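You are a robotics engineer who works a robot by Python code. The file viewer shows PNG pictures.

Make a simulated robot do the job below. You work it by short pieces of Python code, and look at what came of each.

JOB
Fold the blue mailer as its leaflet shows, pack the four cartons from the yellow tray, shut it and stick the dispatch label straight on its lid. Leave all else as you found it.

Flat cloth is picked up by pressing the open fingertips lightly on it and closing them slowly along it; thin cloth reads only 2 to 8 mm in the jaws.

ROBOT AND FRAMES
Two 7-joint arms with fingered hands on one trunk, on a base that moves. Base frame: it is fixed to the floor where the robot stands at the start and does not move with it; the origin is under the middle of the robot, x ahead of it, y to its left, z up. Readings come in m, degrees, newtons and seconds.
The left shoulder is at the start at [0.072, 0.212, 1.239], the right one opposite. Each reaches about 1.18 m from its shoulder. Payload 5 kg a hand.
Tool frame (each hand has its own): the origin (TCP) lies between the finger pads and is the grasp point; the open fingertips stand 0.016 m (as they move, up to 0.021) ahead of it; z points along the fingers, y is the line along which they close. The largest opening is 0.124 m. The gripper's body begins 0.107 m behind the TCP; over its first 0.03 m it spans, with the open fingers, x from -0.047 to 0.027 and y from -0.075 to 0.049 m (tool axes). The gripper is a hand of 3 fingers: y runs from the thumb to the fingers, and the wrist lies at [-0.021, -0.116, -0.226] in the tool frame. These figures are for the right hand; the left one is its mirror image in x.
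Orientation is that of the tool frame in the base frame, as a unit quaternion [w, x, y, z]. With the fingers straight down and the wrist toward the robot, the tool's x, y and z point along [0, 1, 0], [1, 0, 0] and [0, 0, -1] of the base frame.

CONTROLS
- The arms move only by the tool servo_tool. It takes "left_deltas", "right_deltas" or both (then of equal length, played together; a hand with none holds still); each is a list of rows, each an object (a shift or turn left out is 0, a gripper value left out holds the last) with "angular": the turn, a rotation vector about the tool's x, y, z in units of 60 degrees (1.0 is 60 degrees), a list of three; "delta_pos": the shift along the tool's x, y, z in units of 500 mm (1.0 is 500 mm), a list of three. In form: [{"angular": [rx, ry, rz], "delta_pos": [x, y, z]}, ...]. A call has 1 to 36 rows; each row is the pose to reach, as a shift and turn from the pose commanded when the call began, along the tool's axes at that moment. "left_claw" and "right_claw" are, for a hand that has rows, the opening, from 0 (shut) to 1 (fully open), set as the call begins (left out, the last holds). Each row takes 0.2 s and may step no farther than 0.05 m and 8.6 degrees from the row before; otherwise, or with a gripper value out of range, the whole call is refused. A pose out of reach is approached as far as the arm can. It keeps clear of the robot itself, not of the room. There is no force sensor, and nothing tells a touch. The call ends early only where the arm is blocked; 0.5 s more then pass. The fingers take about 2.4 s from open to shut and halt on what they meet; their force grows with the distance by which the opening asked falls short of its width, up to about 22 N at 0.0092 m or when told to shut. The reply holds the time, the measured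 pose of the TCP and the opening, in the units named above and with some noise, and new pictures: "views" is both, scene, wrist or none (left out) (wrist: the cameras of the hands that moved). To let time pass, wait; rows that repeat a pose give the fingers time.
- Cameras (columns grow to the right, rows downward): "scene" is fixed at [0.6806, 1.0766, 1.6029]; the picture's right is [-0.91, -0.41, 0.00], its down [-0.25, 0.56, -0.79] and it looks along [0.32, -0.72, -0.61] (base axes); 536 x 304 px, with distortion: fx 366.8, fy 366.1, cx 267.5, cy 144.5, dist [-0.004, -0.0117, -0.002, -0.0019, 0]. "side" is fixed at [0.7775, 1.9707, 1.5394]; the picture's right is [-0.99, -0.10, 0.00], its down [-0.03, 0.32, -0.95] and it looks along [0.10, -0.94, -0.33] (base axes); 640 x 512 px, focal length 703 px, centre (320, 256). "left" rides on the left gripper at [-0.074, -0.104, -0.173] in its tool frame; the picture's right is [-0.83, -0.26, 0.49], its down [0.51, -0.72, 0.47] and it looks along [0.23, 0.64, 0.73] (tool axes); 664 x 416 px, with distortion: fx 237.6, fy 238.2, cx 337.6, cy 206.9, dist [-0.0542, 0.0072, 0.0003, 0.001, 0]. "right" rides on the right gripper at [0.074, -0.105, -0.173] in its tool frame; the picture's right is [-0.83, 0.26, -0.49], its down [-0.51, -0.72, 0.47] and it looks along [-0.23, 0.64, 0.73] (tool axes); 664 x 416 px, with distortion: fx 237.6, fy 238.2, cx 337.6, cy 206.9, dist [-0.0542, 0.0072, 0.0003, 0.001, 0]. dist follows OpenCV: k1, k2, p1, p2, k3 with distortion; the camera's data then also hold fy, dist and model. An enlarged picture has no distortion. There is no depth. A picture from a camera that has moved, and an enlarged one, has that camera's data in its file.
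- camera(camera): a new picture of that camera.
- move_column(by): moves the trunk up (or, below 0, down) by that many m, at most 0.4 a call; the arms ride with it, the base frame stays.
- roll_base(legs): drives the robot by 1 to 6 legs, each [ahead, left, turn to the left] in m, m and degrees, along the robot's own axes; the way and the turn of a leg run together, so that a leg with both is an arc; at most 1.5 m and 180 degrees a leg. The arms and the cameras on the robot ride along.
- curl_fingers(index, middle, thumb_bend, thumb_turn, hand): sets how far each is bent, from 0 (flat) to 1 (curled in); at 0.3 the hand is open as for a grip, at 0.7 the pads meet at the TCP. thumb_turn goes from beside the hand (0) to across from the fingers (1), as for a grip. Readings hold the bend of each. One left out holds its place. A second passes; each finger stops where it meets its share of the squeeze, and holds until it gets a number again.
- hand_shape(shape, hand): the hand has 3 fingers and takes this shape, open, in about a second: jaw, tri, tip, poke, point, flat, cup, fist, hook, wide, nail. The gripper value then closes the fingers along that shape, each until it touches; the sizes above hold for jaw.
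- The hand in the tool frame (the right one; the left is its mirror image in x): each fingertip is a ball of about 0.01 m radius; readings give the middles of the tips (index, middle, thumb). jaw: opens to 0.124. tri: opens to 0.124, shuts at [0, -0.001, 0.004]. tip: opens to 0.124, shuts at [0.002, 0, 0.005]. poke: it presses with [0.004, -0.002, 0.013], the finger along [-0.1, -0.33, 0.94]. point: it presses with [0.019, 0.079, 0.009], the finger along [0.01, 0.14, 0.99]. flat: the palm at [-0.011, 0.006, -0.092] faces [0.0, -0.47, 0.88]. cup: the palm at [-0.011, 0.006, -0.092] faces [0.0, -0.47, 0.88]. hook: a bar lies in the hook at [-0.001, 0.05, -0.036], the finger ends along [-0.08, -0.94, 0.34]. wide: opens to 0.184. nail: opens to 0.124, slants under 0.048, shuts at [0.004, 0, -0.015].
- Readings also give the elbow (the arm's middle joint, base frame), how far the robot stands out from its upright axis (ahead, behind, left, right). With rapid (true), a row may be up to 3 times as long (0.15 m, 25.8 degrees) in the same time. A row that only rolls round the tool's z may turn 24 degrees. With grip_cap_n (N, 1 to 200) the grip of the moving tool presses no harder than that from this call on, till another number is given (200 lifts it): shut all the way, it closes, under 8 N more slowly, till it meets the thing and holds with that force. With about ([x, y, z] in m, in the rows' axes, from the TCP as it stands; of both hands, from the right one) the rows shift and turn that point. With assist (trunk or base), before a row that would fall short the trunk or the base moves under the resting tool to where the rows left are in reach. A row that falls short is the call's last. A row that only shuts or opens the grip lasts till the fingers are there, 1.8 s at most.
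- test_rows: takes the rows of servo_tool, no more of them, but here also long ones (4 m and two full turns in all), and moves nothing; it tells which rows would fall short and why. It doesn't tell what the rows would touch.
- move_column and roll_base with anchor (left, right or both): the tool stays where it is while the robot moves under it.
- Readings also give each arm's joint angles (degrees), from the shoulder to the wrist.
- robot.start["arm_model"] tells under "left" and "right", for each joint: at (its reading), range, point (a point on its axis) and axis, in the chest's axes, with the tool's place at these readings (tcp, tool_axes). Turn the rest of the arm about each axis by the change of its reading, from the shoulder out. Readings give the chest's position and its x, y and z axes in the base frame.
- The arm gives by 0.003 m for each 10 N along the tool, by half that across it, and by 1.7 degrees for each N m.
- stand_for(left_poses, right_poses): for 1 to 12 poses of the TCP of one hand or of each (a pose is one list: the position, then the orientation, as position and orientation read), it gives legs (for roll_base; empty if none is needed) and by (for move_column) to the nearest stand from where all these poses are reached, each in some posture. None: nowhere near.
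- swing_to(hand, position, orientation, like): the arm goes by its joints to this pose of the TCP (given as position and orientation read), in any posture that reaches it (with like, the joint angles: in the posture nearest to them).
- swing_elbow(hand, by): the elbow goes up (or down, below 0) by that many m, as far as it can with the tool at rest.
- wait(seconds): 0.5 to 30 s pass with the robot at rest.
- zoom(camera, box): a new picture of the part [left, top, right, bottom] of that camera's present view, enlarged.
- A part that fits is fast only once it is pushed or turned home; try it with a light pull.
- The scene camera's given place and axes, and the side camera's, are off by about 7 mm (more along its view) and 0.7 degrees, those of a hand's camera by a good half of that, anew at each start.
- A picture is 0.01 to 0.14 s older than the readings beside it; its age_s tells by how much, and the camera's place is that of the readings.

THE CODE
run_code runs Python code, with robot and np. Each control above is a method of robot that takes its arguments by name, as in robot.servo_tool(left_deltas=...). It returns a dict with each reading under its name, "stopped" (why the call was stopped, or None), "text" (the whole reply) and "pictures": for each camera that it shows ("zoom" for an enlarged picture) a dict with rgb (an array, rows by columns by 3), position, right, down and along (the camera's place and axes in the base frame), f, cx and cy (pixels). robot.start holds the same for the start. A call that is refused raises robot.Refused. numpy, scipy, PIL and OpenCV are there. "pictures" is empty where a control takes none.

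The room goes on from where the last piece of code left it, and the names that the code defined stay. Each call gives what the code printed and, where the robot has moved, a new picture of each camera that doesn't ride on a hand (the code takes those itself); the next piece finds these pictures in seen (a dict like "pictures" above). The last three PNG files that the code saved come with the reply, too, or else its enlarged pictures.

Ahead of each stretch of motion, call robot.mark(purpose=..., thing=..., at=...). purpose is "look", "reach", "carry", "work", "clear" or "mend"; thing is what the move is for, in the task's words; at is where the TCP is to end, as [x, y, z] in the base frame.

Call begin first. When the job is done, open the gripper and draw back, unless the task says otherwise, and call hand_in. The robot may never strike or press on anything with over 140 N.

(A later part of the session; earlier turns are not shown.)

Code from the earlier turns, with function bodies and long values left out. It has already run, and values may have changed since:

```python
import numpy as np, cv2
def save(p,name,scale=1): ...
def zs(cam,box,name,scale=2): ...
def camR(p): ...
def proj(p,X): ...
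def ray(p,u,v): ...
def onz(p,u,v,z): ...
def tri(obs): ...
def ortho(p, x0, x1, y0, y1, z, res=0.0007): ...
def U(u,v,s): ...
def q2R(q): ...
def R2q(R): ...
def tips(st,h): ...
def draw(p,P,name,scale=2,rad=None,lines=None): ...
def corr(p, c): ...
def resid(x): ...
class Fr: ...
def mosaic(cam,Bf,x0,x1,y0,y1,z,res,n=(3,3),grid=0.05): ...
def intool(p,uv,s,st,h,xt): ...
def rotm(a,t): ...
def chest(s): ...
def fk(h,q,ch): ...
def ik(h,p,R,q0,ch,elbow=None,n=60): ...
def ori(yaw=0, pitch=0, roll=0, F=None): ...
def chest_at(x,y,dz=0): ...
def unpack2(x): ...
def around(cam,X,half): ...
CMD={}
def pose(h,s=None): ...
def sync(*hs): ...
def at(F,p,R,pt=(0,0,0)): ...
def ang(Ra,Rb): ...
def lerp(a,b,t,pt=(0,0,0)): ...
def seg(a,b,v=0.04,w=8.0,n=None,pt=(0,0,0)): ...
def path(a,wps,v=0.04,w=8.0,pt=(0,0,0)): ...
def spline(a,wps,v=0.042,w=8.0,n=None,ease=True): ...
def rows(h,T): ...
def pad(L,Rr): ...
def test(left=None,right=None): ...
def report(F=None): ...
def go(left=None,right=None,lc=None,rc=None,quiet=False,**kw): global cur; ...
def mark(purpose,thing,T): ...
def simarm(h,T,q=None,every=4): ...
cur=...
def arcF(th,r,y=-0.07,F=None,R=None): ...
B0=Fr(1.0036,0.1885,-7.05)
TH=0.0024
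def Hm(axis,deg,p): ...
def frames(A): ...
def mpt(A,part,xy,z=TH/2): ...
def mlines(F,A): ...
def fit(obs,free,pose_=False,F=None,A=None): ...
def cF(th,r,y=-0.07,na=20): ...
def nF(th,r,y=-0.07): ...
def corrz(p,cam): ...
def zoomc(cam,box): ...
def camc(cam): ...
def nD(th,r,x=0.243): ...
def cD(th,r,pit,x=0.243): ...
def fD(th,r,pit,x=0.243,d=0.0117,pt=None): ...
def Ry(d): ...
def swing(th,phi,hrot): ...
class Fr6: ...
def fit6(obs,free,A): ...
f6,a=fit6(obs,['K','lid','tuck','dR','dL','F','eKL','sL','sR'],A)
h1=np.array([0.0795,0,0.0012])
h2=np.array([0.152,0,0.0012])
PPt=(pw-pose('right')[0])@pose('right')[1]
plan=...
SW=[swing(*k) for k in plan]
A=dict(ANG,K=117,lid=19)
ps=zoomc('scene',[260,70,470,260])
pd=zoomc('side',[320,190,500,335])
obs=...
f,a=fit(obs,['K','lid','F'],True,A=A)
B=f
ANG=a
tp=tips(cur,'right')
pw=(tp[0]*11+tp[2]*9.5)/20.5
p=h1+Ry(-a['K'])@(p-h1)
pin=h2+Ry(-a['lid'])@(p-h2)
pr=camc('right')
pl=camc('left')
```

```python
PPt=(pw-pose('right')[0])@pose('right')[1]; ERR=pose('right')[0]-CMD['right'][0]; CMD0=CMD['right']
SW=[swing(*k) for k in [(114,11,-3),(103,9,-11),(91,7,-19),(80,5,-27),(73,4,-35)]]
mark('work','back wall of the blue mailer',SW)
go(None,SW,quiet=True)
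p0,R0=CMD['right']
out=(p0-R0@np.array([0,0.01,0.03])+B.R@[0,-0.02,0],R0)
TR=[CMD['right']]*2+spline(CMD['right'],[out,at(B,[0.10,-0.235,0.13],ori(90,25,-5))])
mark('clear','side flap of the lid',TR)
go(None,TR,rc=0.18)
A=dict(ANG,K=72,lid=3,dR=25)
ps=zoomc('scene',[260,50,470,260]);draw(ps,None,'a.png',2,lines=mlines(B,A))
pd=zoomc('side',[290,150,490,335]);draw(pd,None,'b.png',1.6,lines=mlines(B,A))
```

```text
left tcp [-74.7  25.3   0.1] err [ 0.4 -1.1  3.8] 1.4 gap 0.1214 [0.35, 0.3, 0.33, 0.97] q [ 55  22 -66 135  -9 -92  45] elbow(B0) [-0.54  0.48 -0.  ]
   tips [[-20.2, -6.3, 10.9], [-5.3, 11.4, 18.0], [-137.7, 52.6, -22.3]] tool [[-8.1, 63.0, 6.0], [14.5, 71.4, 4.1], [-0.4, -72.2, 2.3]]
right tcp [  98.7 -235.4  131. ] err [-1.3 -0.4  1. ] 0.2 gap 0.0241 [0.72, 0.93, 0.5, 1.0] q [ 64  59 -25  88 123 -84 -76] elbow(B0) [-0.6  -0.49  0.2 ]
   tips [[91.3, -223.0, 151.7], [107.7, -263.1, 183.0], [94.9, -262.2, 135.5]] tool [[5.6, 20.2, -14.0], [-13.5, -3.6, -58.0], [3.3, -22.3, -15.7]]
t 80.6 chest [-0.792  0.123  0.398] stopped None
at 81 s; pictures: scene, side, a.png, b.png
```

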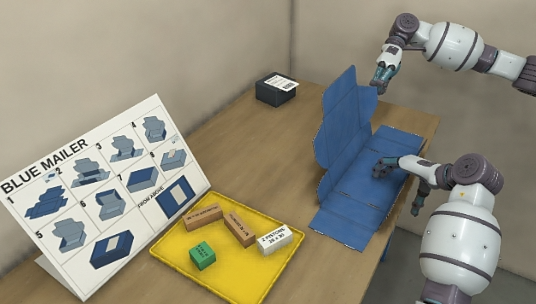

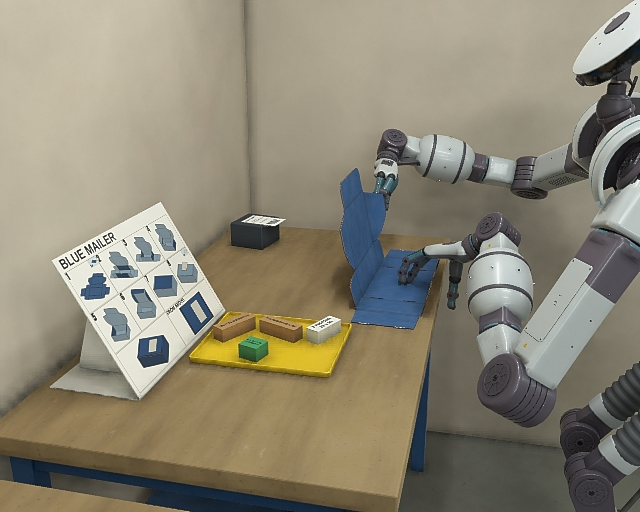

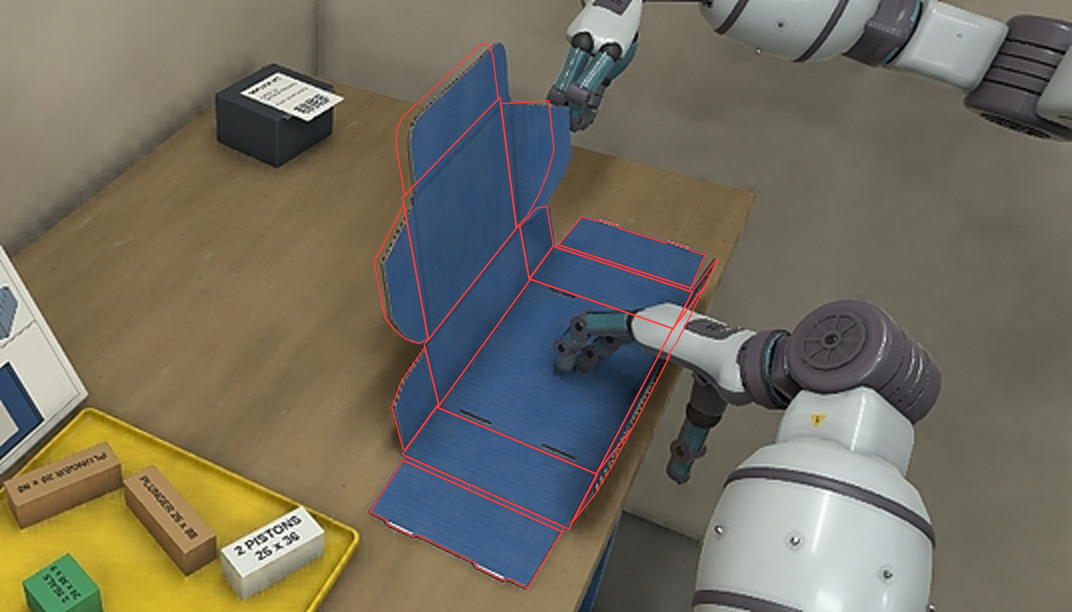

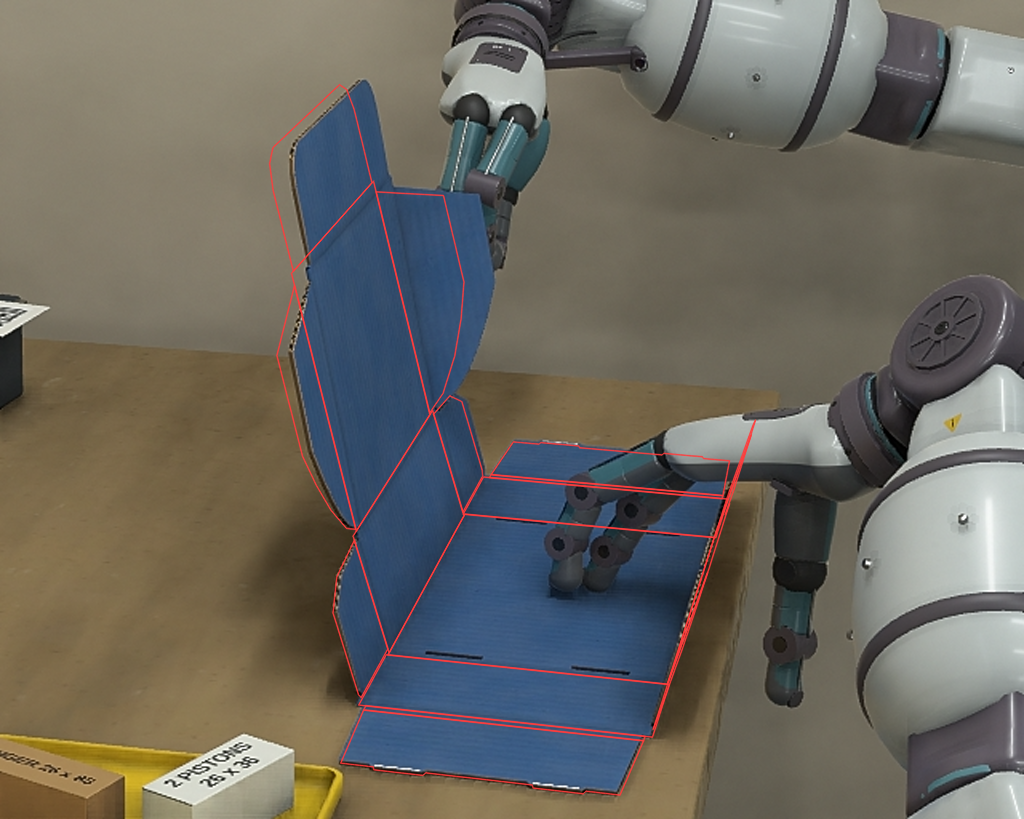

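```python
obs=[(ps,(559,451),2,'base',(-42,114.5)),(ps,(475,416),2,'base',(42,114.5)),(ps,(370,511),2,'bL',(73.5,272)),(ps,(526,586),2,'bL',(-73.5,272)),(ps,(584,218),2,'bR',(73.5,-272)),(ps,(381,262),2,'dL',(277,173.5)),(ps,(426,343),2,'lid',(152,109.5)),(ps,(568,105),2,'dR',(277,-173.5)),(ps,(716,259),2,'eFR',(-134,-193)),
(pd,(454,655),1.6,'base',(42,114.5)),(pd,(600,670),1.6,'base',(-42,114.5)),(pd,(343,763),1.6,'bL',(73.5,272)),(pd,(621,793),1.6,'bL',(-73.5,272)),(pd,(292,351),1.6,'dL',(277,173.5)),(pd,(355,529),1.6,'lid',(152,109.5)),(pd,(307,267),1.6,'lid',(306,109.5)),(pd,(391,185),1.6,'lid',(306,-109.5)),(pd,(479,195),1.6,'dR',(277,-173.5)),(pd,(495,272),1.6,'dR',(219,-173.5)),(pd,(336,610),1.6,'eKL',(134,193)),(pd,(681,645),1.6,'eFL',(-134,193)),(pd,(361,80),1.6,'tuck',(373,-85))]
f,a=fit(obs,['K','lid','F','dR','tuck'],True,A=A)
draw(pd,None,'b.png',1.6,lines=mlines(f,a)); B=f;ANG=a
```

```text
{'K': np.float64(73.0), 'lid': np.float64(4.9), 'F': np.float64(76.2), 'dR': np.float64(41.2), 'tuck': np.float64(0.2)} pose(B0) [-260.7   -6.1    0. ] -2.17 res mm [ 0.2  1.2  0.9  1.2 -0.7 -0.3  0.5  1.  -1.  -2.2  0.7 -0.1  3.5 -4.
 -0.   1.4  0.9 -0.9  0.5  0.7  1.1  1.1 -1.8 -0.7 -1.3  0.5 -1.1  0.6
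  2.1  0.3  0.2  1.4 -1.1 -4.5 -0.8  0.  -0.8  7.  -1.   0.7 -0.6  0.5
  0.   0. ]
at 81 s; pictures: b.png
```

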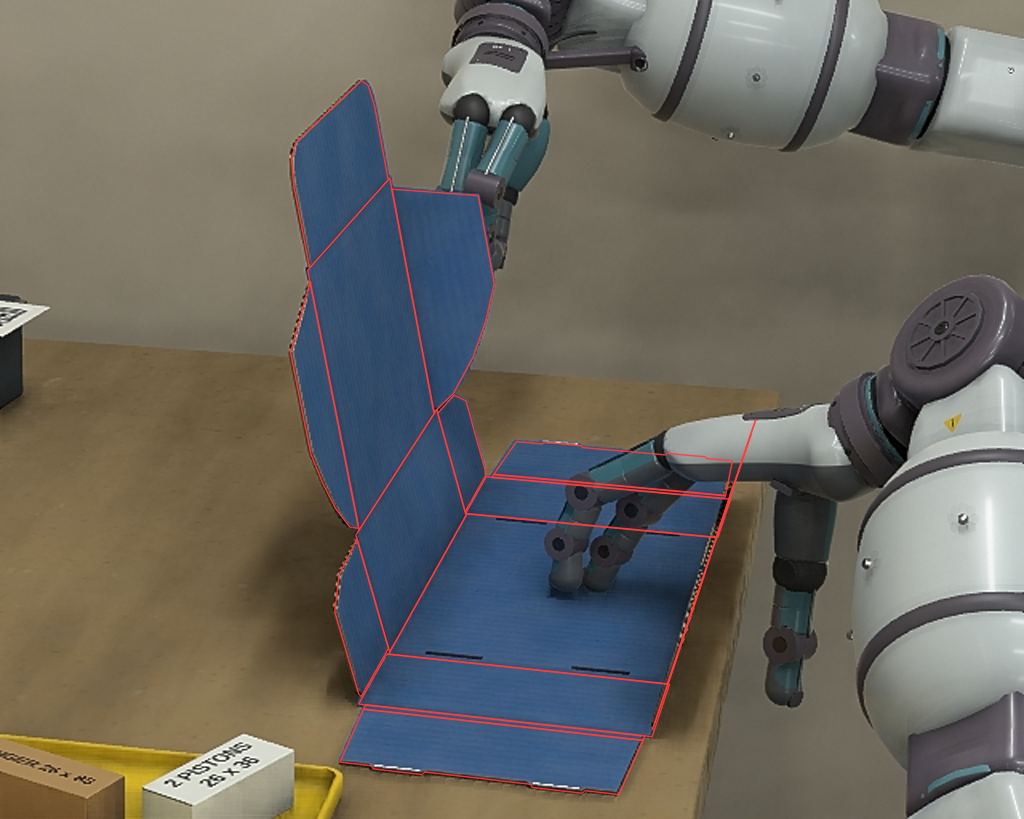

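```python
# sphere model of the right hand, nail shape, opening 0.022 (mm: x,y,z,r)
SPH_NAIL=np.array([[3.3,-22.3,-15.7,10.7],[3.3,-17,-3,1.2],[9,-47,-27,8],[-3,-47,-27,8],[3,-47,-27,12],[3,-35,-21,10.5],[3,-50,-68,15],[2,-42,-95,20],[5.6,20.2,-14,9.5],[5.6,16,-2,1],[6,38,-22,11],[12,38,-22,7],[8,60,-47,12],[15,60,-47,8],[11,40,-100,13],[-13,40,-39,12],[-13,4,-39,11],[-13,36,-100,13],
 [10,10,-112,20],[-16,10,-112,20],[8,-30,-135,22],[-14,-30,-135,22],[-10,-72,-170,36],[-21,-116,-226,50],[74,-110,-183,20]])/1000
def onplane(R,ref,n,foot,SP=SPH_NAIL,sel=slice(0,17)):
    "pose with tool point ref above foot (B frame), backed off along n (B frame) till the hand just touches the board"
    nw=B.R@np.array(n); c=(SP[sel,:3]-ref)@R.T; d=np.max(-c@nw+SP[sel,3])+TH/2
    return B.w(np.array(foot)+d*np.array(n))-R@ref,R
TC=SPH_NAIL[0,:3]
def kW(th,r,roll,y=-0.07,yaw=90,pit=22):
    t=np.radians(th); return onplane(ori(yaw,pit,roll),TC,[np.sin(t),0,-np.cos(t)],[0.0795+r*np.cos(t),y,0.0012+r*np.sin(t)])
k0=kW(62,0.052,35)
TR1=spline(CMD['right'],[at(B,[0.15,-0.235,0.085],ori(90,22,15)),(k0[0]+B.R@[0.008,-0.09,0.008],ori(90,22,33)),k0])
TR2=[kW(*k) for k in [(75,0.052,33),(88,0.052,27),(101,0.052,20),(114,0.053,13),(126,0.054,6),(134,0.055,2),(137,0.055,0),(137,0.055,0),(118,0.054,7),(98,0.053,14),(78,0.055,21)]]
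for T in [k0]+TR2: print((B.l(T[0]+T[1]@TC)*1000).round(0),(B.l(T[0]+T[1]@SPH_NAIL[-1,:3])*1000).round(0),(B.l(T[0]+T[1]@SPH_NAIL[-2,:3])*1000).round(0))
print(len(TR1));simarm('right',TR1+TR2,every=3);test(None,TR1+TR2)
```

```text
[117. -70.  40.] [ 129. -214.  181.] [ 229. -236.  157.]
[107. -70.  48.] [ 114. -214.  189.] [ 214. -236.  169.]
[ 95. -70.  53.] [  88. -214.  194.] [ 189. -236.  184.]
[ 83. -70.  55.] [  58. -214.  194.] [ 160. -236.  197.]
[ 70. -70.  55.] [  28. -214.  190.] [ 129. -236.  205.]
[ 58. -70.  52.] [   0. -214.  181.] [  99. -236.  209.]
[ 50. -70.  49.] [ -16. -214.  174.] [  80. -236.  208.]
[ 48. -70.  48.] [ -23. -214.  170.] [  72. -236.  208.]
[ 48. -70.  48.] [ -23. -214.  170.] [  72. -236.  208.]
[ 66. -70.  55.] [  11. -214.  185.] [ 109. -236.  211.]
[ 86. -70.  56.] [  47. -214.  191.] [ 148. -236.  205.]
[105. -70.  52.] [  83. -214.  191.] [ 185. -236.  193.]
9
0 [ 67.  56. -27.  83. 122. -87. -75.] 0.0 elbow [-0.58 -0.48  0.19] fore [-0.32 -0.46  0.25]
3 [ 78.  46. -37.  65. 118. -99. -65.] 0.0 elbow [-0.5  -0.42  0.19] fore [-0.23 -0.43  0.21]
6 [ 75.  40. -41.  69. 119. -94. -50.] 0.0 elbow [-0.48 -0.38  0.15] fore [-0.22 -0.34  0.16]
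9 [ 74.  39. -42.  76. 118. -89. -45.] 0.0 elbow [-0.48 -0.37  0.14] fore [-0.23 -0.3   0.16]
12 [ 66.  46. -37.  94. 113. -77. -54.] 0.0 elbow [-0.54 -0.42  0.14] fore [-0.3  -0.32  0.18]
15 [ 60.  50. -34. 103. 109. -69. -61.] 0.0 elbow [-0.58 -0.45  0.14] fore [-0.35 -0.33  0.18]
18 [ 68.  45. -38.  91. 113. -79. -54.] 0.0 elbow [-0.53 -0.41  0.14] fore [-0.28 -0.31  0.18]
19 [ 71.  41. -40.  83. 115. -83. -51.] 0.0 elbow [-0.5  -0.39  0.14] fore [-0.25 -0.31  0.17]
every row is in reach
right fingertips at the last pose, as now bent (base frame): [[0.846, 0.167, 0.916], [0.867, 0.124, 0.938], [0.836, 0.126, 0.901]]
at 81 s; pictures: scene, side
```

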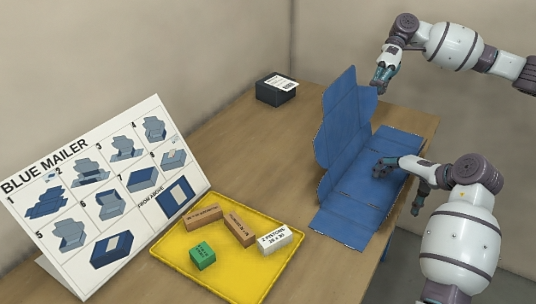

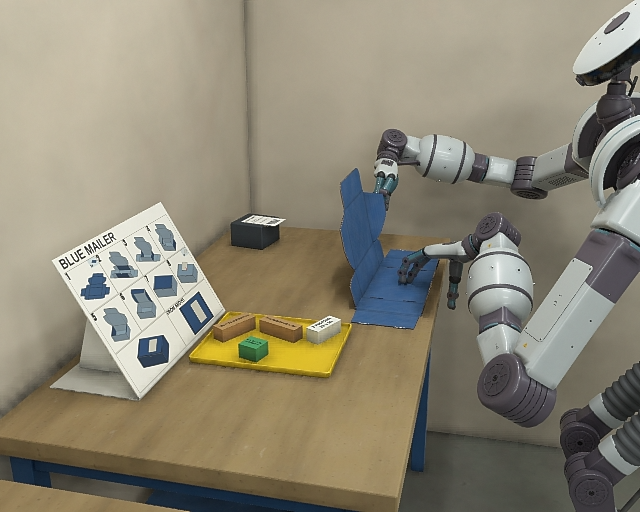

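```python
mark('work','back wall of the blue mailer',TR2[6:7])
go(None,TR1+TR2)
A=dict(ANG,K=87,lid=3)
ps=zoomc('scene',[260,50,470,260]);draw(ps,None,'a.png',2,lines=mlines(B,A))
pd=zoomc('side',[290,150,490,335]);draw(pd,None,'b.png',1.6,lines=mlines(B,A))
```

```text
left tcp [-74.4  23.1   1.1] err [ 0.1 -3.7  4.8] 1.7 gap 0.1207 [0.36, 0.3, 0.3, 0.97] q [ 55  22 -67 135  -9 -92  45] elbow(B0) [-0.54  0.48 -0.01]
   tips [[-22.5, -7.1, 11.9], [-5.1, 9.3, 19.5], [-138.4, 50.9, -21.3]] tool [[-7.9, 60.3, 5.6], [14.5, 71.4, 4.1], [-0.2, -73.3, 1.6]]
right tcp [106.2 -45.7  44.3] err [ 0.1 -2.3 -0.7] 0.2 gap 0.0231 [0.72, 0.93, 0.5, 1.0] q [ 71  41 -40  83 115 -84 -52] elbow(B0) [-0.5  -0.39  0.14]
   tips [[108.4, -32.3, 65.5], [137.6, -71.0, 88.3], [104.8, -71.7, 51.6]] tool [[5.6, 20.2, -14.0], [-13.5, -3.6, -58.0], [4.0, -21.7, -15.6]]
t 85.1 chest [-0.791  0.123  0.399] stopped None
at 85 s; pictures: scene, side, a.png, b.png
```

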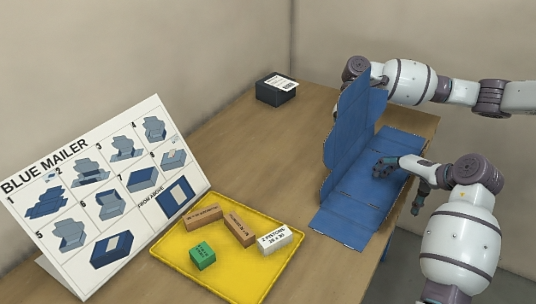

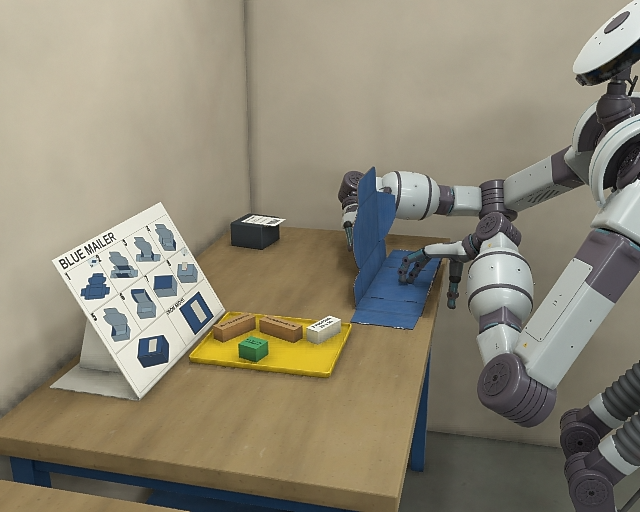

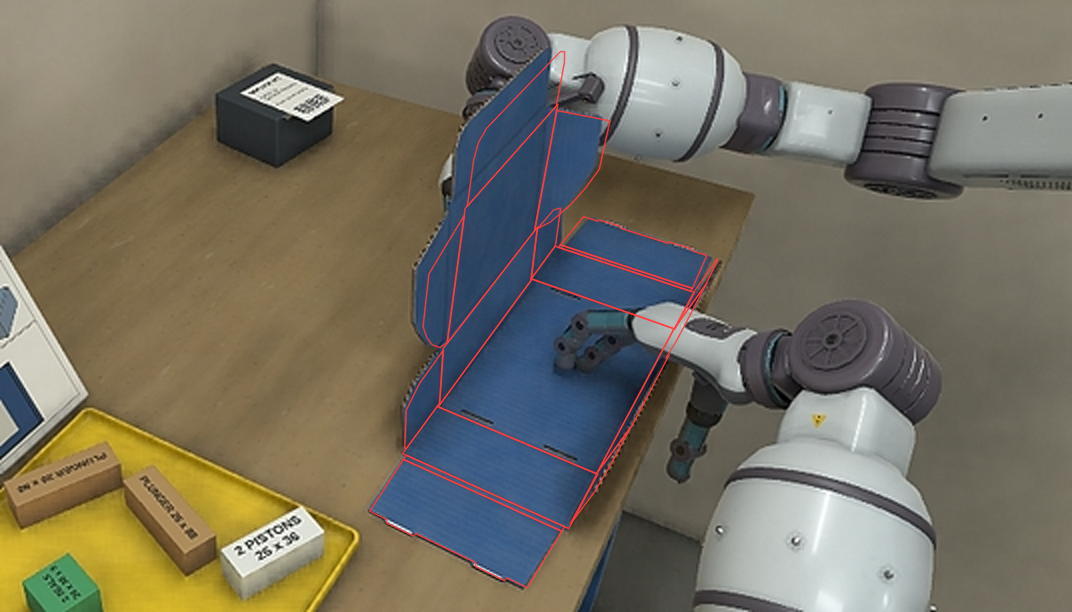

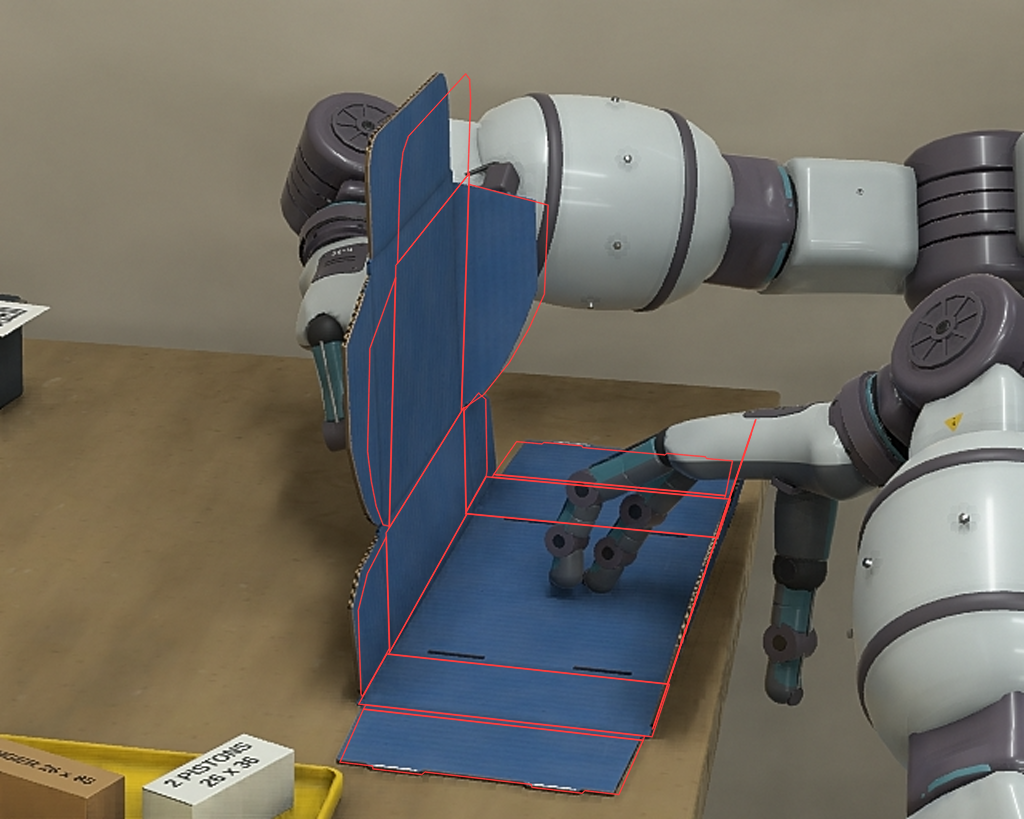

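```python
obs=[(ps,(561,452),2,'base',(-42,114.5)),(ps,(477,417),2,'base',(42,114.5)),(ps,(369,510),2,'bL',(73.5,272)),(ps,(524,586),2,'bL',(-73.5,272)),(ps,(566,293),2,'base',(42,-114.5)),(ps,(414,268),2,'dL',(277,173.5)),(ps,(438,347),2,'lid',(152,109.5)),(ps,(720,261),2,'eFR',(-134,-193)),
(pd,(456,655),1.6,'base',(42,114.5)),(pd,(602,671),1.6,'base',(-42,114.5)),(pd,(338,762),1.6,'bL',(73.5,272)),(pd,(616,793),1.6,'bL',(-73.5,272)),(pd,(347,343),1.6,'dL',(277,173.5)),(pd,(379,526),1.6,'lid',(152,109.5)),(pd,(368,262),1.6,'lid',(306,109.5)),(pd,(452,181),1.6,'lid',(306,-109.5)),(pd,(534,202),1.6,'dR',(277,-173.5)),(pd,(351,607),1.6,'eKL',(134,193)),(pd,(679,646),1.6,'eFL',(-134,193)),(pd,(440,72),1.6,'tuck',(373,-85))]
f,a=fit(obs,['K','lid','F','dR','tuck'],True,A=A)
draw(pd,None,'b.png',1.6,lines=mlines(f,a)); B=f;ANG=a
```

```text
{'K': np.float64(81.4), 'lid': np.float64(5.5), 'F': np.float64(76.7), 'dR': np.float64(42.2), 'tuck': np.float64(0.0)} pose(B0) [-263.1   -5.6    0. ] -2.88 res mm [-1.   1.2 -0.1  0.5 -0.5 -0.2  0.7  1.4 -1.4  1.1  0.3  0.3  3.  -5.9
  0.6 -1.   0.4  0.8  0.8  1.  -0.1 -0.5  0.   1.  -1.   2.3 -0.2  0.6
  1.3  1.2 -0.8 -5.1  0.1 -0.2 -1.4  1.3 -0.2  0.4 -0.   0.7]
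at 85 s; pictures: b.png
```

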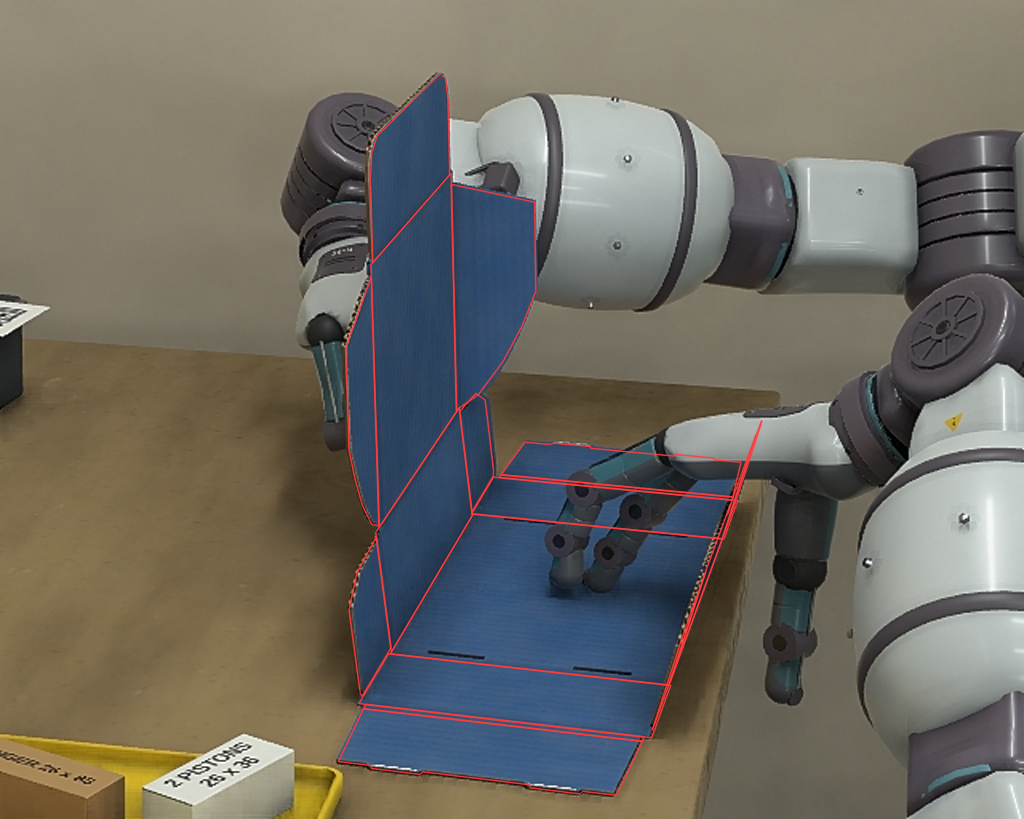

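```python
TR2=[kW(*k,y=-0.06) for k in [(95,0.052,17),(112,0.053,11),(127,0.054,5),(138,0.055,1),(144,0.055,0),(144,0.055,0),(144,0.055,0),(124,0.054,7),(102,0.053,14),(80,0.055,21)]]
go(None,TR2)
A=dict(ANG,K=88)
ps=zoomc('scene',[260,50,470,260]);draw(ps,None,'a.png',2,lines=mlines(B,A))
pd=zoomc('side',[290,150,490,335]);draw(pd,None,'b.png',1.6,lines=mlines(B,A))
```

```text
left tcp [-72.6  23.6  -0.7] err [-0.1 -1.9  3. ] 1.4 gap 0.1215 [0.35, 0.3, 0.33, 0.97] q [ 55  22 -67 134  -9 -92  45] elbow(B0) [-0.55  0.48 -0.01]
   tips [[-18.1, -7.1, 10.1], [-3.1, 10.7, 17.3], [-136.5, 49.7, -22.6]] tool [[-8.2, 62.7, 5.9], [14.5, 71.4, 4.1], [-0.8, -72.4, 1.6]]
right tcp [106.2 -38.2  45.9] err [ 2.  -4.8  0. ] 0.5 gap 0.0238 [0.72, 0.93, 0.5, 1.0] q [ 71  42 -40  84 115 -82 -50] elbow(B0) [-0.5  -0.39  0.14]
   tips [[108.5, -24.9, 67.2], [137.8, -63.7, 89.7], [104.6, -65.3, 53.2]] tool [[5.6, 20.2, -14.0], [-13.5, -3.6, -58.0], [4.1, -22.7, -16.1]]
t 87.6 chest [-0.791  0.123  0.399] stopped None
at 88 s; pictures: scene, side, a.png, b.png
```

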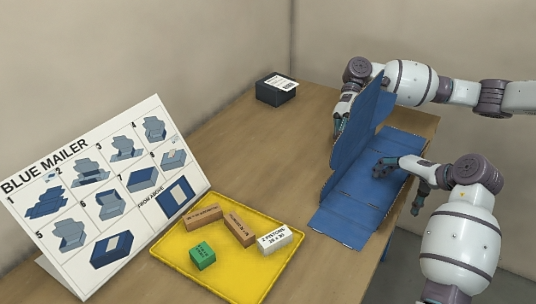

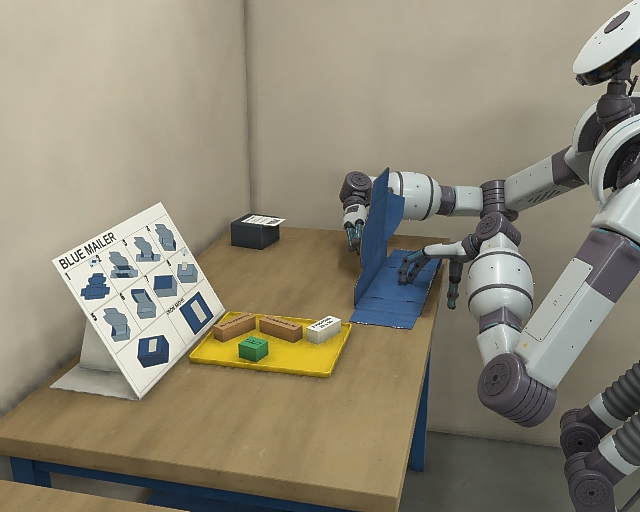

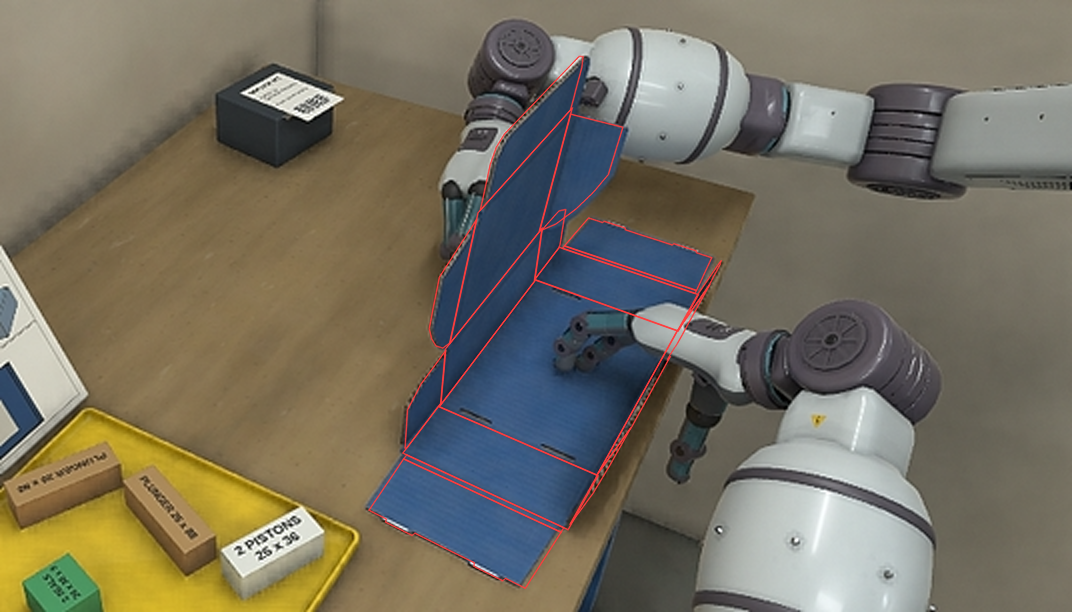

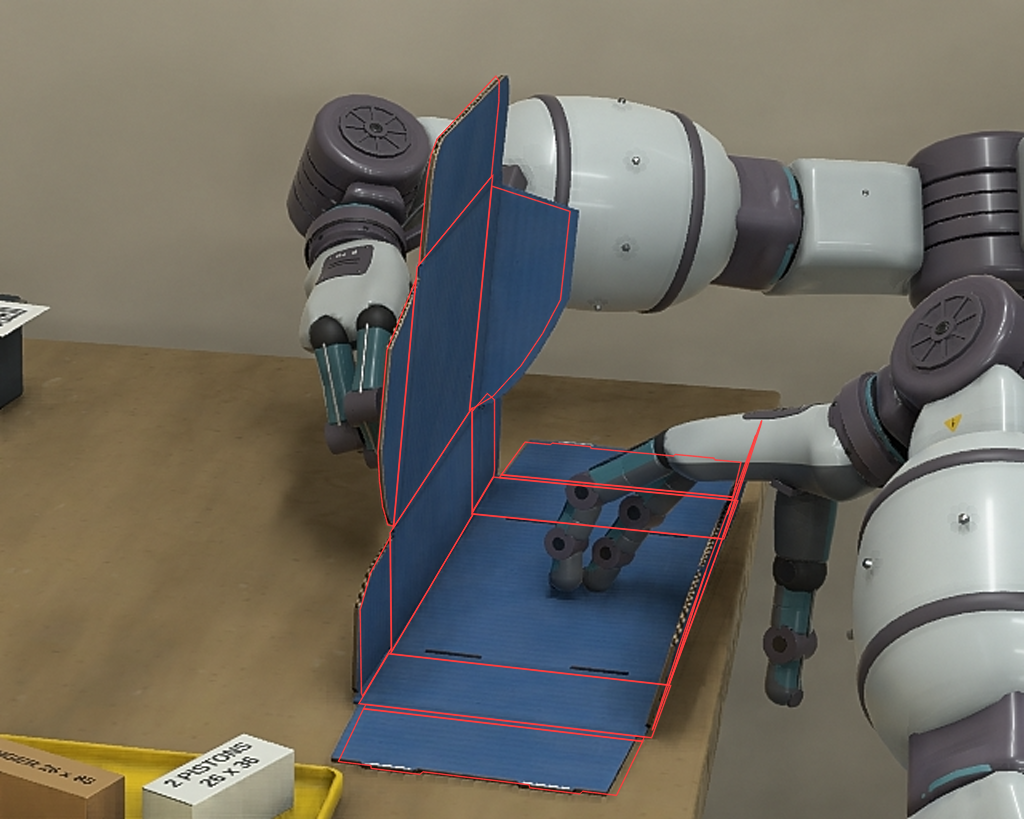

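```python
obs=[(ps,(558,452),2,'base',(-42,114.5)),(ps,(475,416),2,'base',(42,114.5)),(ps,(365,508),2,'bL',(73.5,272)),(ps,(519,585),2,'bL',(-73.5,272)),(ps,(568,294),2,'base',(42,-114.5)),(ps,(722,262),2,'eFR',(-134,-193)),
(pd,(453,654),1.6,'base',(42,114.5)),(pd,(599,671),1.6,'base',(-42,114.5)),(pd,(332,760),1.6,'bL',(73.5,272)),(pd,(610,793),1.6,'bL',(-73.5,272)),(pd,(388,345),1.6,'dL',(277,173.5)),(pd,(392,525),1.6,'lid',(152,109.5)),(pd,(420,260),1.6,'lid',(306,109.5)),(pd,(578,211),1.6,'dR',(277,-173.5)),(pd,(357,606),1.6,'eKL',(134,193)),(pd,(675,645),1.6,'eFL',(-134,193)),(pd,(504,74),1.6,'tuck',(373,-85))]
B,ANG=fit(obs,['K','lid','F','dR'],True,A=A)
LI=np.array([-0.0085,0.0565,0.0053])
Rh=ori(-90,0.3,12)
hup=at(B,[0.018,0.02,0.024],Rh,LI)
pL,RL=CMD['left']
TL=spline(CMD['left'],[at(B,[-0.022,0.0,0.05],ori(-25,10,8),LI),at(B,[-0.02,0.01,0.112],ori(-35,2,10),LI),at(B,[0.012,0.02,0.10],ori(-82,0.3,12),LI),at(B,[0.018,0.02,0.06],Rh,LI),hup])
SP37=np.array([[2.7,-34.2,-16.5,10.7],[2.7,-28.5,-3.5,1.2],[2.7,-47,-22,10.5],[2.7,-59.6,-27.2,12],[8.7,-59.6,-27.2,8],[-3.3,-59.6,-27.2,8],[3,-55.7,-69,15]])/1000
T37=SP37[0,:3]
def fW(th,r,y=-0.07,yaw=40,pit=12):
    t=np.radians(th); return onplane(ori(yaw,pit,0),T37,[-np.sin(t),0,-np.cos(t)],[-0.0795-r*np.cos(t),y,0.0012+r*np.sin(t)],SP37,slice(0,7))
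f0=fW(70,0.062)
pR,RR=CMD['right']
TR=spline(CMD['right'],[(pR+B.R@[0.012,-0.08,0.005],RR),at(B,[0.12,-0.235,0.07],ori(88,20,12)),at(B,[0.01,-0.245,0.095],ori(70,14,0)),at(B,[-0.085,-0.14,0.11],ori(45,12,0)),(f0[0]+[0,0,0.035],f0[1]),f0])
print(len(TL),len(TR)); simarm('left',TL);simarm('right',TR+[fW(141,0.058)],every=3);test(TL,TR)
```

```text
{'K': np.float64(89.0), 'lid': np.float64(5.1), 'F': np.float64(76.5), 'dR': np.float64(42.5)} pose(B0) [-262.9   -6.8    0. ] -3.72 res mm [ 0.2  0.1  0.9 -0.3  0.6 -1.7  0.9  0.2 -1.6 -0.5  1.3 -1.   0.6  0.5
  0.7  0.6 -0.4 -0.9 -1.   0.4 -0.4  1.9  0.6  0.4 -0.3  3.3 -0.2  0.4
  0.   0.8 -1.   0.7 -0.2  0.9]
13 17
0 [ 57.  22. -64. 135.  -3. -95.  43.] 0.0 elbow [-0.53  0.48  0.  ] fore [-0.5   0.25  0.13]
4 [  69.   21.  -51.  135.   32. -102.   24.] 0.0 elbow [-0.44  0.48  0.07] fore [-0.42  0.27  0.23]
8 [ 72.  28. -47. 126.  55. -86.  -7.] 0.0 elbow [-0.44  0.53  0.1 ] fore [-0.37  0.32  0.24]
12 [ 70.  29. -50. 115.  65. -77. -33.] 0.0 elbow [-0.46  0.54  0.09] fore [-0.33  0.33  0.19]
0 [ 71.  43. -40.  84. 115. -83. -51.] 0.0 elbow [-0.51 -0.4   0.14] fore [-0.26 -0.31  0.17]
3 [ 71.  49. -36.  78. 118. -89. -60.] 0.0 elbow [-0.53 -0.44  0.17] fore [-0.27 -0.4   0.2 ]
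6 [ 63.  60. -30.  88. 118. -81. -63.] 0.0 elbow [-0.61 -0.5   0.2 ] fore [-0.35 -0.46  0.23]
9 [ 33.  92. -20. 119. 126. -39. -57.] 0.0 elbow [-0.75 -0.57  0.4 ] fore [-0.51 -0.46  0.33]
12 [  5. 134. -15. 142. 125.  19. -26.] 0.0 elbow [-0.62 -0.44  0.68] fore [-0.53 -0.33  0.46]
13 [ -3. 143.  -9. 144. 135.  30. -28.] 0.0138 elbow [-0.56 -0.38  0.7 ] fore [-0.5  -0.28  0.46]
14 [-10. 147.  -1. 144. 147.  36. -34.] 0.0273 elbow [-0.51 -0.35  0.69] fore [-0.47 -0.25  0.45]
15 [-15. 147.   1. 144. 150.  40. -37.] 0.0185 elbow [-0.48 -0.35  0.66] fore [-0.47 -0.24  0.42]
16 [-19. 147.   2. 144. 149.  42. -38.] 0.0035 elbow [-0.47 -0.35  0.64] fore [-0.46 -0.24  0.4 ]
17 [-21. 147.   6. 135. 149.  35. -35.] 0.0 elbow [-0.46 -0.35  0.64] fore [-0.42 -0.24  0.4 ]
right hand would fall short: row 14, 15, 16, 17 (row 14: joint 4 at its end (1 is at the shoulder); short by 0.012 m and 1.0 degrees; the last pose is in reach with the trunk moved by 0.05 m; with assist the robot looks for a place from which the rows are in reach)
left fingertips at the last pose, as now bent (base frame): [[0.763, 0.222, 0.873], [0.784, 0.209, 0.879], [0.795, 0.353, 0.878]]
right fingertips at the last pose, as now bent (base frame): [[0.665, 0.194, 0.914], [0.644, 0.162, 0.951], [0.627, 0.172, 0.907]]
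at 88 s; pictures: scene, side
```

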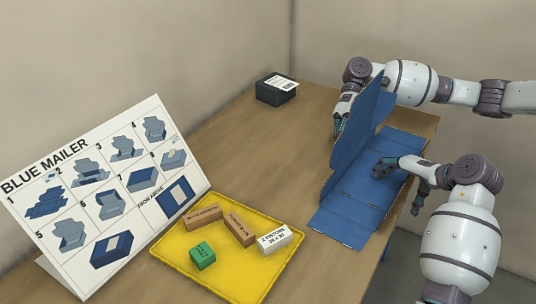

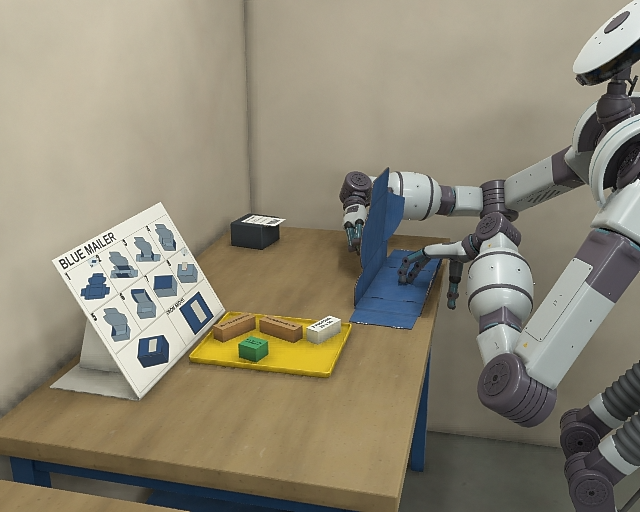

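```python
def simch(h,T,q,ch,label=''):
    q=np.array(q,float);E=[];Q=[];F_=[];er=0
    for p,R in T:
        q,e,P=ik(h,p,R,q,ch);E.append(B0.l(P[3]));Q.append(q.copy());er=max(er,e);F_.append(B0.l(P[3]*0.4+P[5]*0.6))
    E=np.array(E);Q=np.array(Q);F_=np.array(F_)
    print(label,h,'err',round(er,4),'q',q.round(0),'min|j6|',np.abs(Q[:,5]).min().round(0),'max j4',Q[:,3].max().round(0),'elbow end',E[-1].round(2),'y',E[:,1].min().round(2),'z',E[:,2].min().round(2),E[:,2].max().round(2),'fore z',F_[:,2].min().round(2))
    return q
def chback(d,dy=0,dz=0):
    c,Rc=chest(cur); return c+B0.R@np.array([-d,dy,dz]),Rc
for d in (0.0,0.1,0.15):
    print('back',d); ch=chback(d)
    q=simch('right',TR+[fW(t,0.06) for t in (90,110,130,141,110,80)],cur['right_joint angles'],ch,'front')
    e0=at(B,[0,-0.23,0.11],ori(0,0,45));e1=at(B,[0,-0.155,0.04],ori(0,0,50));e2=at(B,[0,-0.087,0.04],ori(0,0,50))
    q=simch('right',spline(fW(80,0.06),[e0,e1,e2,e1]),q,ch,'ears')
    hR=at(B,[0,-0.12,0.02],ori(90,0,-5))
    q=simch('right',spline(e1,[at(B,[0,-0.14,0.11],ori(60,0,10)),hR]),q,ch,'hold')
    s0=at(B,[0,-0.25,0.0],ori(90,18,0))
    q=simch('right',spline(hR,[at(B,[0,-0.2,0.1],ori(90,10,0)),s0,at(B,[0,-0.12,0.15],ori(90,18,0)),at(B,[0,-0.05,0.1],ori(90,0,0)),at(B,[0,-0.118,0.03],ori(90,0,0))]),q,ch,'side')
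    q=simch('left',TL,cur['left_joint angles'],ch,'hold')
    e0=at(B,[0,0.18,0.12],ori(-30,0,-20));e1=at(B,[0,0.155,0.04],ori(0,0,-30));e2=at(B,[0,0.087,0.04],ori(0,0,-30))
    q=simch('left',spline(TL[-1],[e0,e1,e2,e1]),q,ch,'ears')
    s0=at(B,[0,0.25,0.0],ori(-90,18,0))
    q=simch('left',spline(e1,[at(B,[0,0.22,0.1],ori(-60,10,0)),s0,at(B,[0,0.12,0.15],ori(-90,18,0)),at(B,[0,0.05,0.1],ori(-90,0,0)),at(B,[0,0.118,0.03],ori(-90,0,0))]),q,ch,'side')
```

```text
back 0.0
front right err 0.0273 q [-19. 147.   2. 143. 150.  41. -38.] min|j6| 5.0 max j4 144.0 elbow end [-0.47 -0.35  0.65] y -0.57 z 0.14 0.7 fore z 0.17
ears right err 0.0 q [-29.  97.  22. 123. 142.  -0.  -6.] min|j6| 0.0 max j4 142.0 elbow end [-0.7  -0.56  0.4 ] y -0.56 z 0.4 0.65 fore z 0.26
hold right err 0.0 q [-35. 118.  36. 117. 126. -31. -67.] min|j6| 2.0 max j4 123.0 elbow end [-0.55 -0.5   0.48] y -0.56 z 0.42 0.53 fore z 0.28
side right err 0.0 q [-34. 121.  36. 115. 133. -35. -69.] min|j6| 32.0 max j4 118.0 elbow end [-0.54 -0.49  0.49] y -0.55 z 0.41 0.54 fore z 0.27
hold left err 0.0 q [ 70.  29. -50. 115.  65. -77. -33.] min|j6| 77.0 max j4 137.0 elbow end [-0.46  0.54  0.09] y 0.46 z 0.0 0.11 fore z 0.13
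ears left err 0.0 q [ 45.  34. -30. 131.  34. -77.  58.] min|j6| 77.0 max j4 131.0 elbow end [-0.61  0.58  0.01] y 0.53 z -0.01 0.1 fore z 0.13
side left err 0.0 q [ 74.  35. -54. 113.  80. -77. -31.] min|j6| 65.0 max j4 132.0 elbow end [-0.45  0.58  0.13] y 0.53 z 0.02 0.15 fore z 0.15
back 0.1
front right err 0.0 q [ 55.  61. -40. 130.  49. -54.  22.] min|j6| 42.0 max j4 133.0 elbow end [-0.74 -0.5   0.18] y -0.56 z 0.16 0.31 fore z 0.18
ears right err 0.0 q [ 47.  71. -36. 111.  89. -26.  38.] min|j6| 26.0 max j4 129.0 elbow end [-0.79 -0.53  0.23] y -0.56 z 0.19 0.3 fore z 0.18
hold right err 0.0 q [ 70.  54. -44. 102.  92. -73. -55.] min|j6| 29.0 max j4 111.0 elbow end [-0.66 -0.46  0.19] y -0.53 z 0.19 0.24 fore z 0.2
side right err 0.0 q [ 75.  53. -48.  99.  96. -76. -53.] min|j6| 75.0 max j4 102.0 elbow end [-0.64 -0.46  0.2 ] y -0.5 z 0.19 0.22 fore z 0.18
hold left err 0.0 q [ 77.  26. -52.  99.  71. -74. -42.] min|j6| 74.0 max j4 125.0 elbow end [-0.52  0.52  0.12] y 0.47 z 0.03 0.15 fore z 0.14
ears left err 0.0 q [ 57.  34. -35. 118.  40. -71.  56.] min|j6| 71.0 max j4 118.0 elbow end [-0.64  0.58  0.05] y 0.53 z 0.04 0.14 fore z 0.15
side left err 0.0 q [ 81.  31. -56.  96.  84. -77. -40.] min|j6| 65.0 max j4 118.0 elbow end [-0.51  0.55  0.16] y 0.5 z 0.06 0.18 fore z 0.16
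back 0.15
front right err 0.0 q [ 62.  58. -44. 124.  52. -53.  19.] min|j6| 47.0 max j4 126.0 elbow end [-0.75 -0.48  0.18] y -0.54 z 0.17 0.27 fore z 0.2
ears right err 0.0 q [ 54.  65. -38. 104.  90. -31.  35.] min|j6| 31.0 max j4 122.0 elbow end [-0.81 -0.52  0.21] y -0.54 z 0.18 0.26 fore z 0.17
hold right err 0.0 q [ 76.  50. -47.  94.  93. -75. -58.] min|j6| 34.0 max j4 104.0 elbow end [-0.67 -0.44  0.19] y -0.51 z 0.19 0.23 fore z 0.19
side right err 0.0 q [ 79.  49. -50.  90.  97. -78. -57.] min|j6| 76.0 max j4 94.0 elbow end [-0.65 -0.44  0.2 ] y -0.47 z 0.18 0.22 fore z 0.18
hold left err 0.0 q [ 81.  24. -53.  91.  73. -73. -47.] min|j6| 73.0 max j4 119.0 elbow end [-0.54  0.5   0.14] y 0.48 z 0.04 0.16 fore z 0.14
ears left err 0.0 q [ 62.  33. -38. 110.  42. -68.  54.] min|j6| 68.0 max j4 110.0 elbow end [-0.66  0.57  0.07] y 0.51 z 0.06 0.15 fore z 0.16
side left err 0.0 q [ 84.  28. -57.  87.  86. -77. -46.] min|j6| 64.0 max j4 110.0 elbow end [-0.54  0.53  0.17] y 0.48 z 0.08 0.2 fore z 0.16
at 88 s; pictures: none, as the robot has not moved
```

```python
hup=at(B,[0.018,0.02,0.03],Rh,LI)
TL=spline(CMD['left'],[at(B,[-0.022,0.0,0.05],ori(-25,10,8),LI),at(B,[-0.02,0.01,0.112],ori(-35,2,10),LI),at(B,[0.012,0.02,0.10],ori(-82,0.3,12),LI),at(B,[0.018,0.02,0.06],Rh,LI),hup])
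TR=spline(CMD['right'],[(pR+B.R@[0.012,-0.08,0.005],RR),at(B,[0.12,-0.24,0.07],ori(88,20,12)),at(B,[0.03,-0.25,0.095],ori(75,14,0))],n=len(TL))
mark('reach','front wall of the blue mailer',TR)
go(TL,TR,lc=0.75,rc=0.37,grip_cap_n=200)
cur=robot.roll_base(legs=[[-0.12,0.03,0]],anchor='both'); print(cur['text'][:200]); report()
```

```text
left tcp [23.7 74.2 36.3] err [-1.6 -2.3 -0.4] 0.4 gap 0.0938 [0.4, 0.4, 0.39, 0.99] q [ 70  29 -50 115  65 -77 -32] elbow(B0) [-0.46  0.54  0.09]
   tips [[16.1, 18.4, 29.5], [38.8, 18.3, 34.8], [24.2, 132.4, 32.2]] tool [[-9.0, 55.8, 5.0], [14.3, 55.9, 4.7], [-0.2, -58.2, 4.1]]
right tcp [  31.4 -249.3   94.9] err [ 1.4  0.7 -0.1] 0.4 gap 0.0451 [0.65, 0.93, 0.46, 1.0] q [ 48  76 -24 107 120 -61 -61] elbow(B0) [-0.7  -0.55  0.28]
   tips [[35.8, -220.6, 115.9], [40.0, -269.9, 150.2], [18.7, -283.9, 102.2]] tool [[3.4, 33.1, -13.3], [-13.5, -3.6, -58.0], [3.1, -33.9, -16.0]]
t 91.5 chest [-0.791  0.123  0.398] stopped None
t: 94.7
left_position: [0.7856, 0.2801, 0.8838]
left_orientation: [0.01, 0.99, -0.093, 0.106]
left_finger_gap: 0.0938
left_shape: jaw
left_bend: [0.4, 0.4, 0.39, 0.99]
left_fingertips: [[-0.009, 0.055
left tcp [30.6 73.1 34.3] err [ 5.4 -3.5 -2.4] 0.4 gap 0.0938 [0.4, 0.4, 0.39, 0.99] q [ 78  21 -50  95  68 -76 -43] elbow(B0) [-0.52  0.5   0.12]
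   tips [[22.9, 17.3, 27.5], [45.6, 17.2, 32.7], [31.3, 131.3, 30.2]] tool [[-9.0, 55.8, 5.0], [14.3, 55.9, 4.7], [-0.2, -58.2, 4.1]]
right tcp [  34.7 -251.5   93. ] err [ 4.7 -1.5 -2. ] 0.5 gap 0.0451 [0.65, 0.93, 0.46, 1.0] q [ 66  60 -30  86 111 -76 -62] elbow(B0) [-0.71 -0.47  0.21]
   tips [[39.2, -222.8, 114.0], [43.5, -272.1, 148.3], [22.1, -286.1, 100.3]] tool [[3.4, 33.1, -13.3], [-13.5, -3.6, -58.0], [3.1, -33.9, -16.0]]
t 94.7 chest [-0.905  0.155  0.399] stopped None
at 95 s; pictures: scene, side
```

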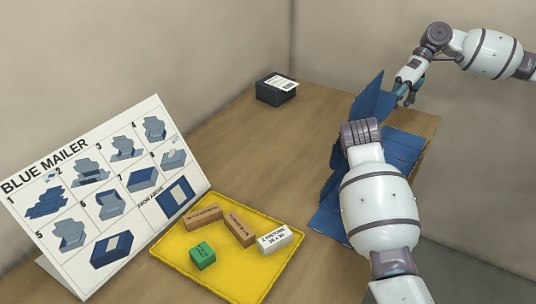

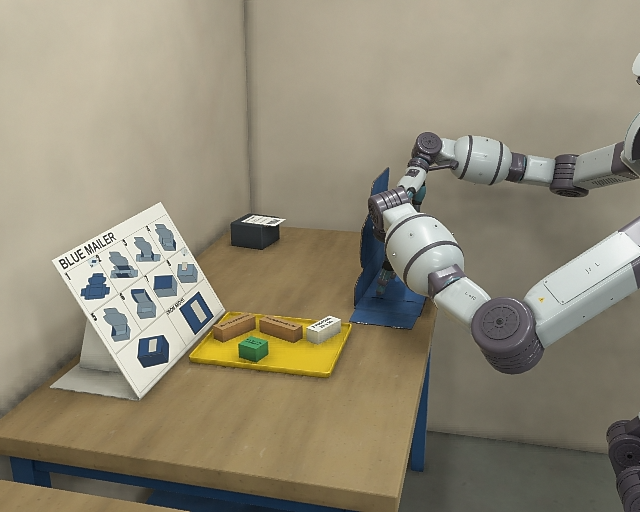

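```python
sync('left','right')
hold=at(B,[0.02,0.018,0.0115],Rh,LI)
TL=path(CMD['left'],[(hold[0]+[0,0,0.005],Rh,0.005),(*hold,0.002)])
f0=fW(68,0.062)
TR=spline(CMD['right'],[at(B,[-0.06,-0.17,0.112],ori(52,12,0)),(f0[0]+[0,0,0.04],f0[1]),f0])
mark('reach','front wall of the blue mailer',TR)
go(TL,TR)
pr=camc('right');pl=camc('left');L=mlines(B,ANG)
draw(pr,None,'a.png',1.8,lines=L);draw(pl,None,'b.png',1.8,lines=L)
```

```text
left tcp [25.8 74.6 20.2] err [-1.5  0.1  2. ] 0.5 gap 0.0953 [0.4, 0.4, 0.39, 0.99] q [ 76  21 -50  95  68 -75 -43] elbow(B0) [-0.52  0.51  0.11]
   tips [[18.6, 18.9, 14.3], [40.8, 18.7, 19.3], [26.3, 132.7, 15.4]] tool [[-8.4, 55.6, 5.0], [14.3, 55.9, 4.7], [-0.2, -58.2, 4.1]]
right tcp [-83.9 -48.6  46.5] err [-0.1 -0.2  1.3] 0.2 gap 0.0451 [0.65, 0.93, 0.46, 1.0] q [ 51  63 -36 129  53 -51  17] elbow(B0) [-0.77 -0.47  0.19]
   tips [[-63.4, -26.9, 66.5], [-87.3, -69.0, 102.5], [-113.8, -69.7, 55.0]] tool [[3.4, 33.1, -13.3], [-13.5, -3.6, -58.0], [3.1, -33.9, -16.0]]
t 97.6 chest [-0.908  0.155  0.401] stopped None
at 98 s; pictures: scene, side, a.png, b.png
```

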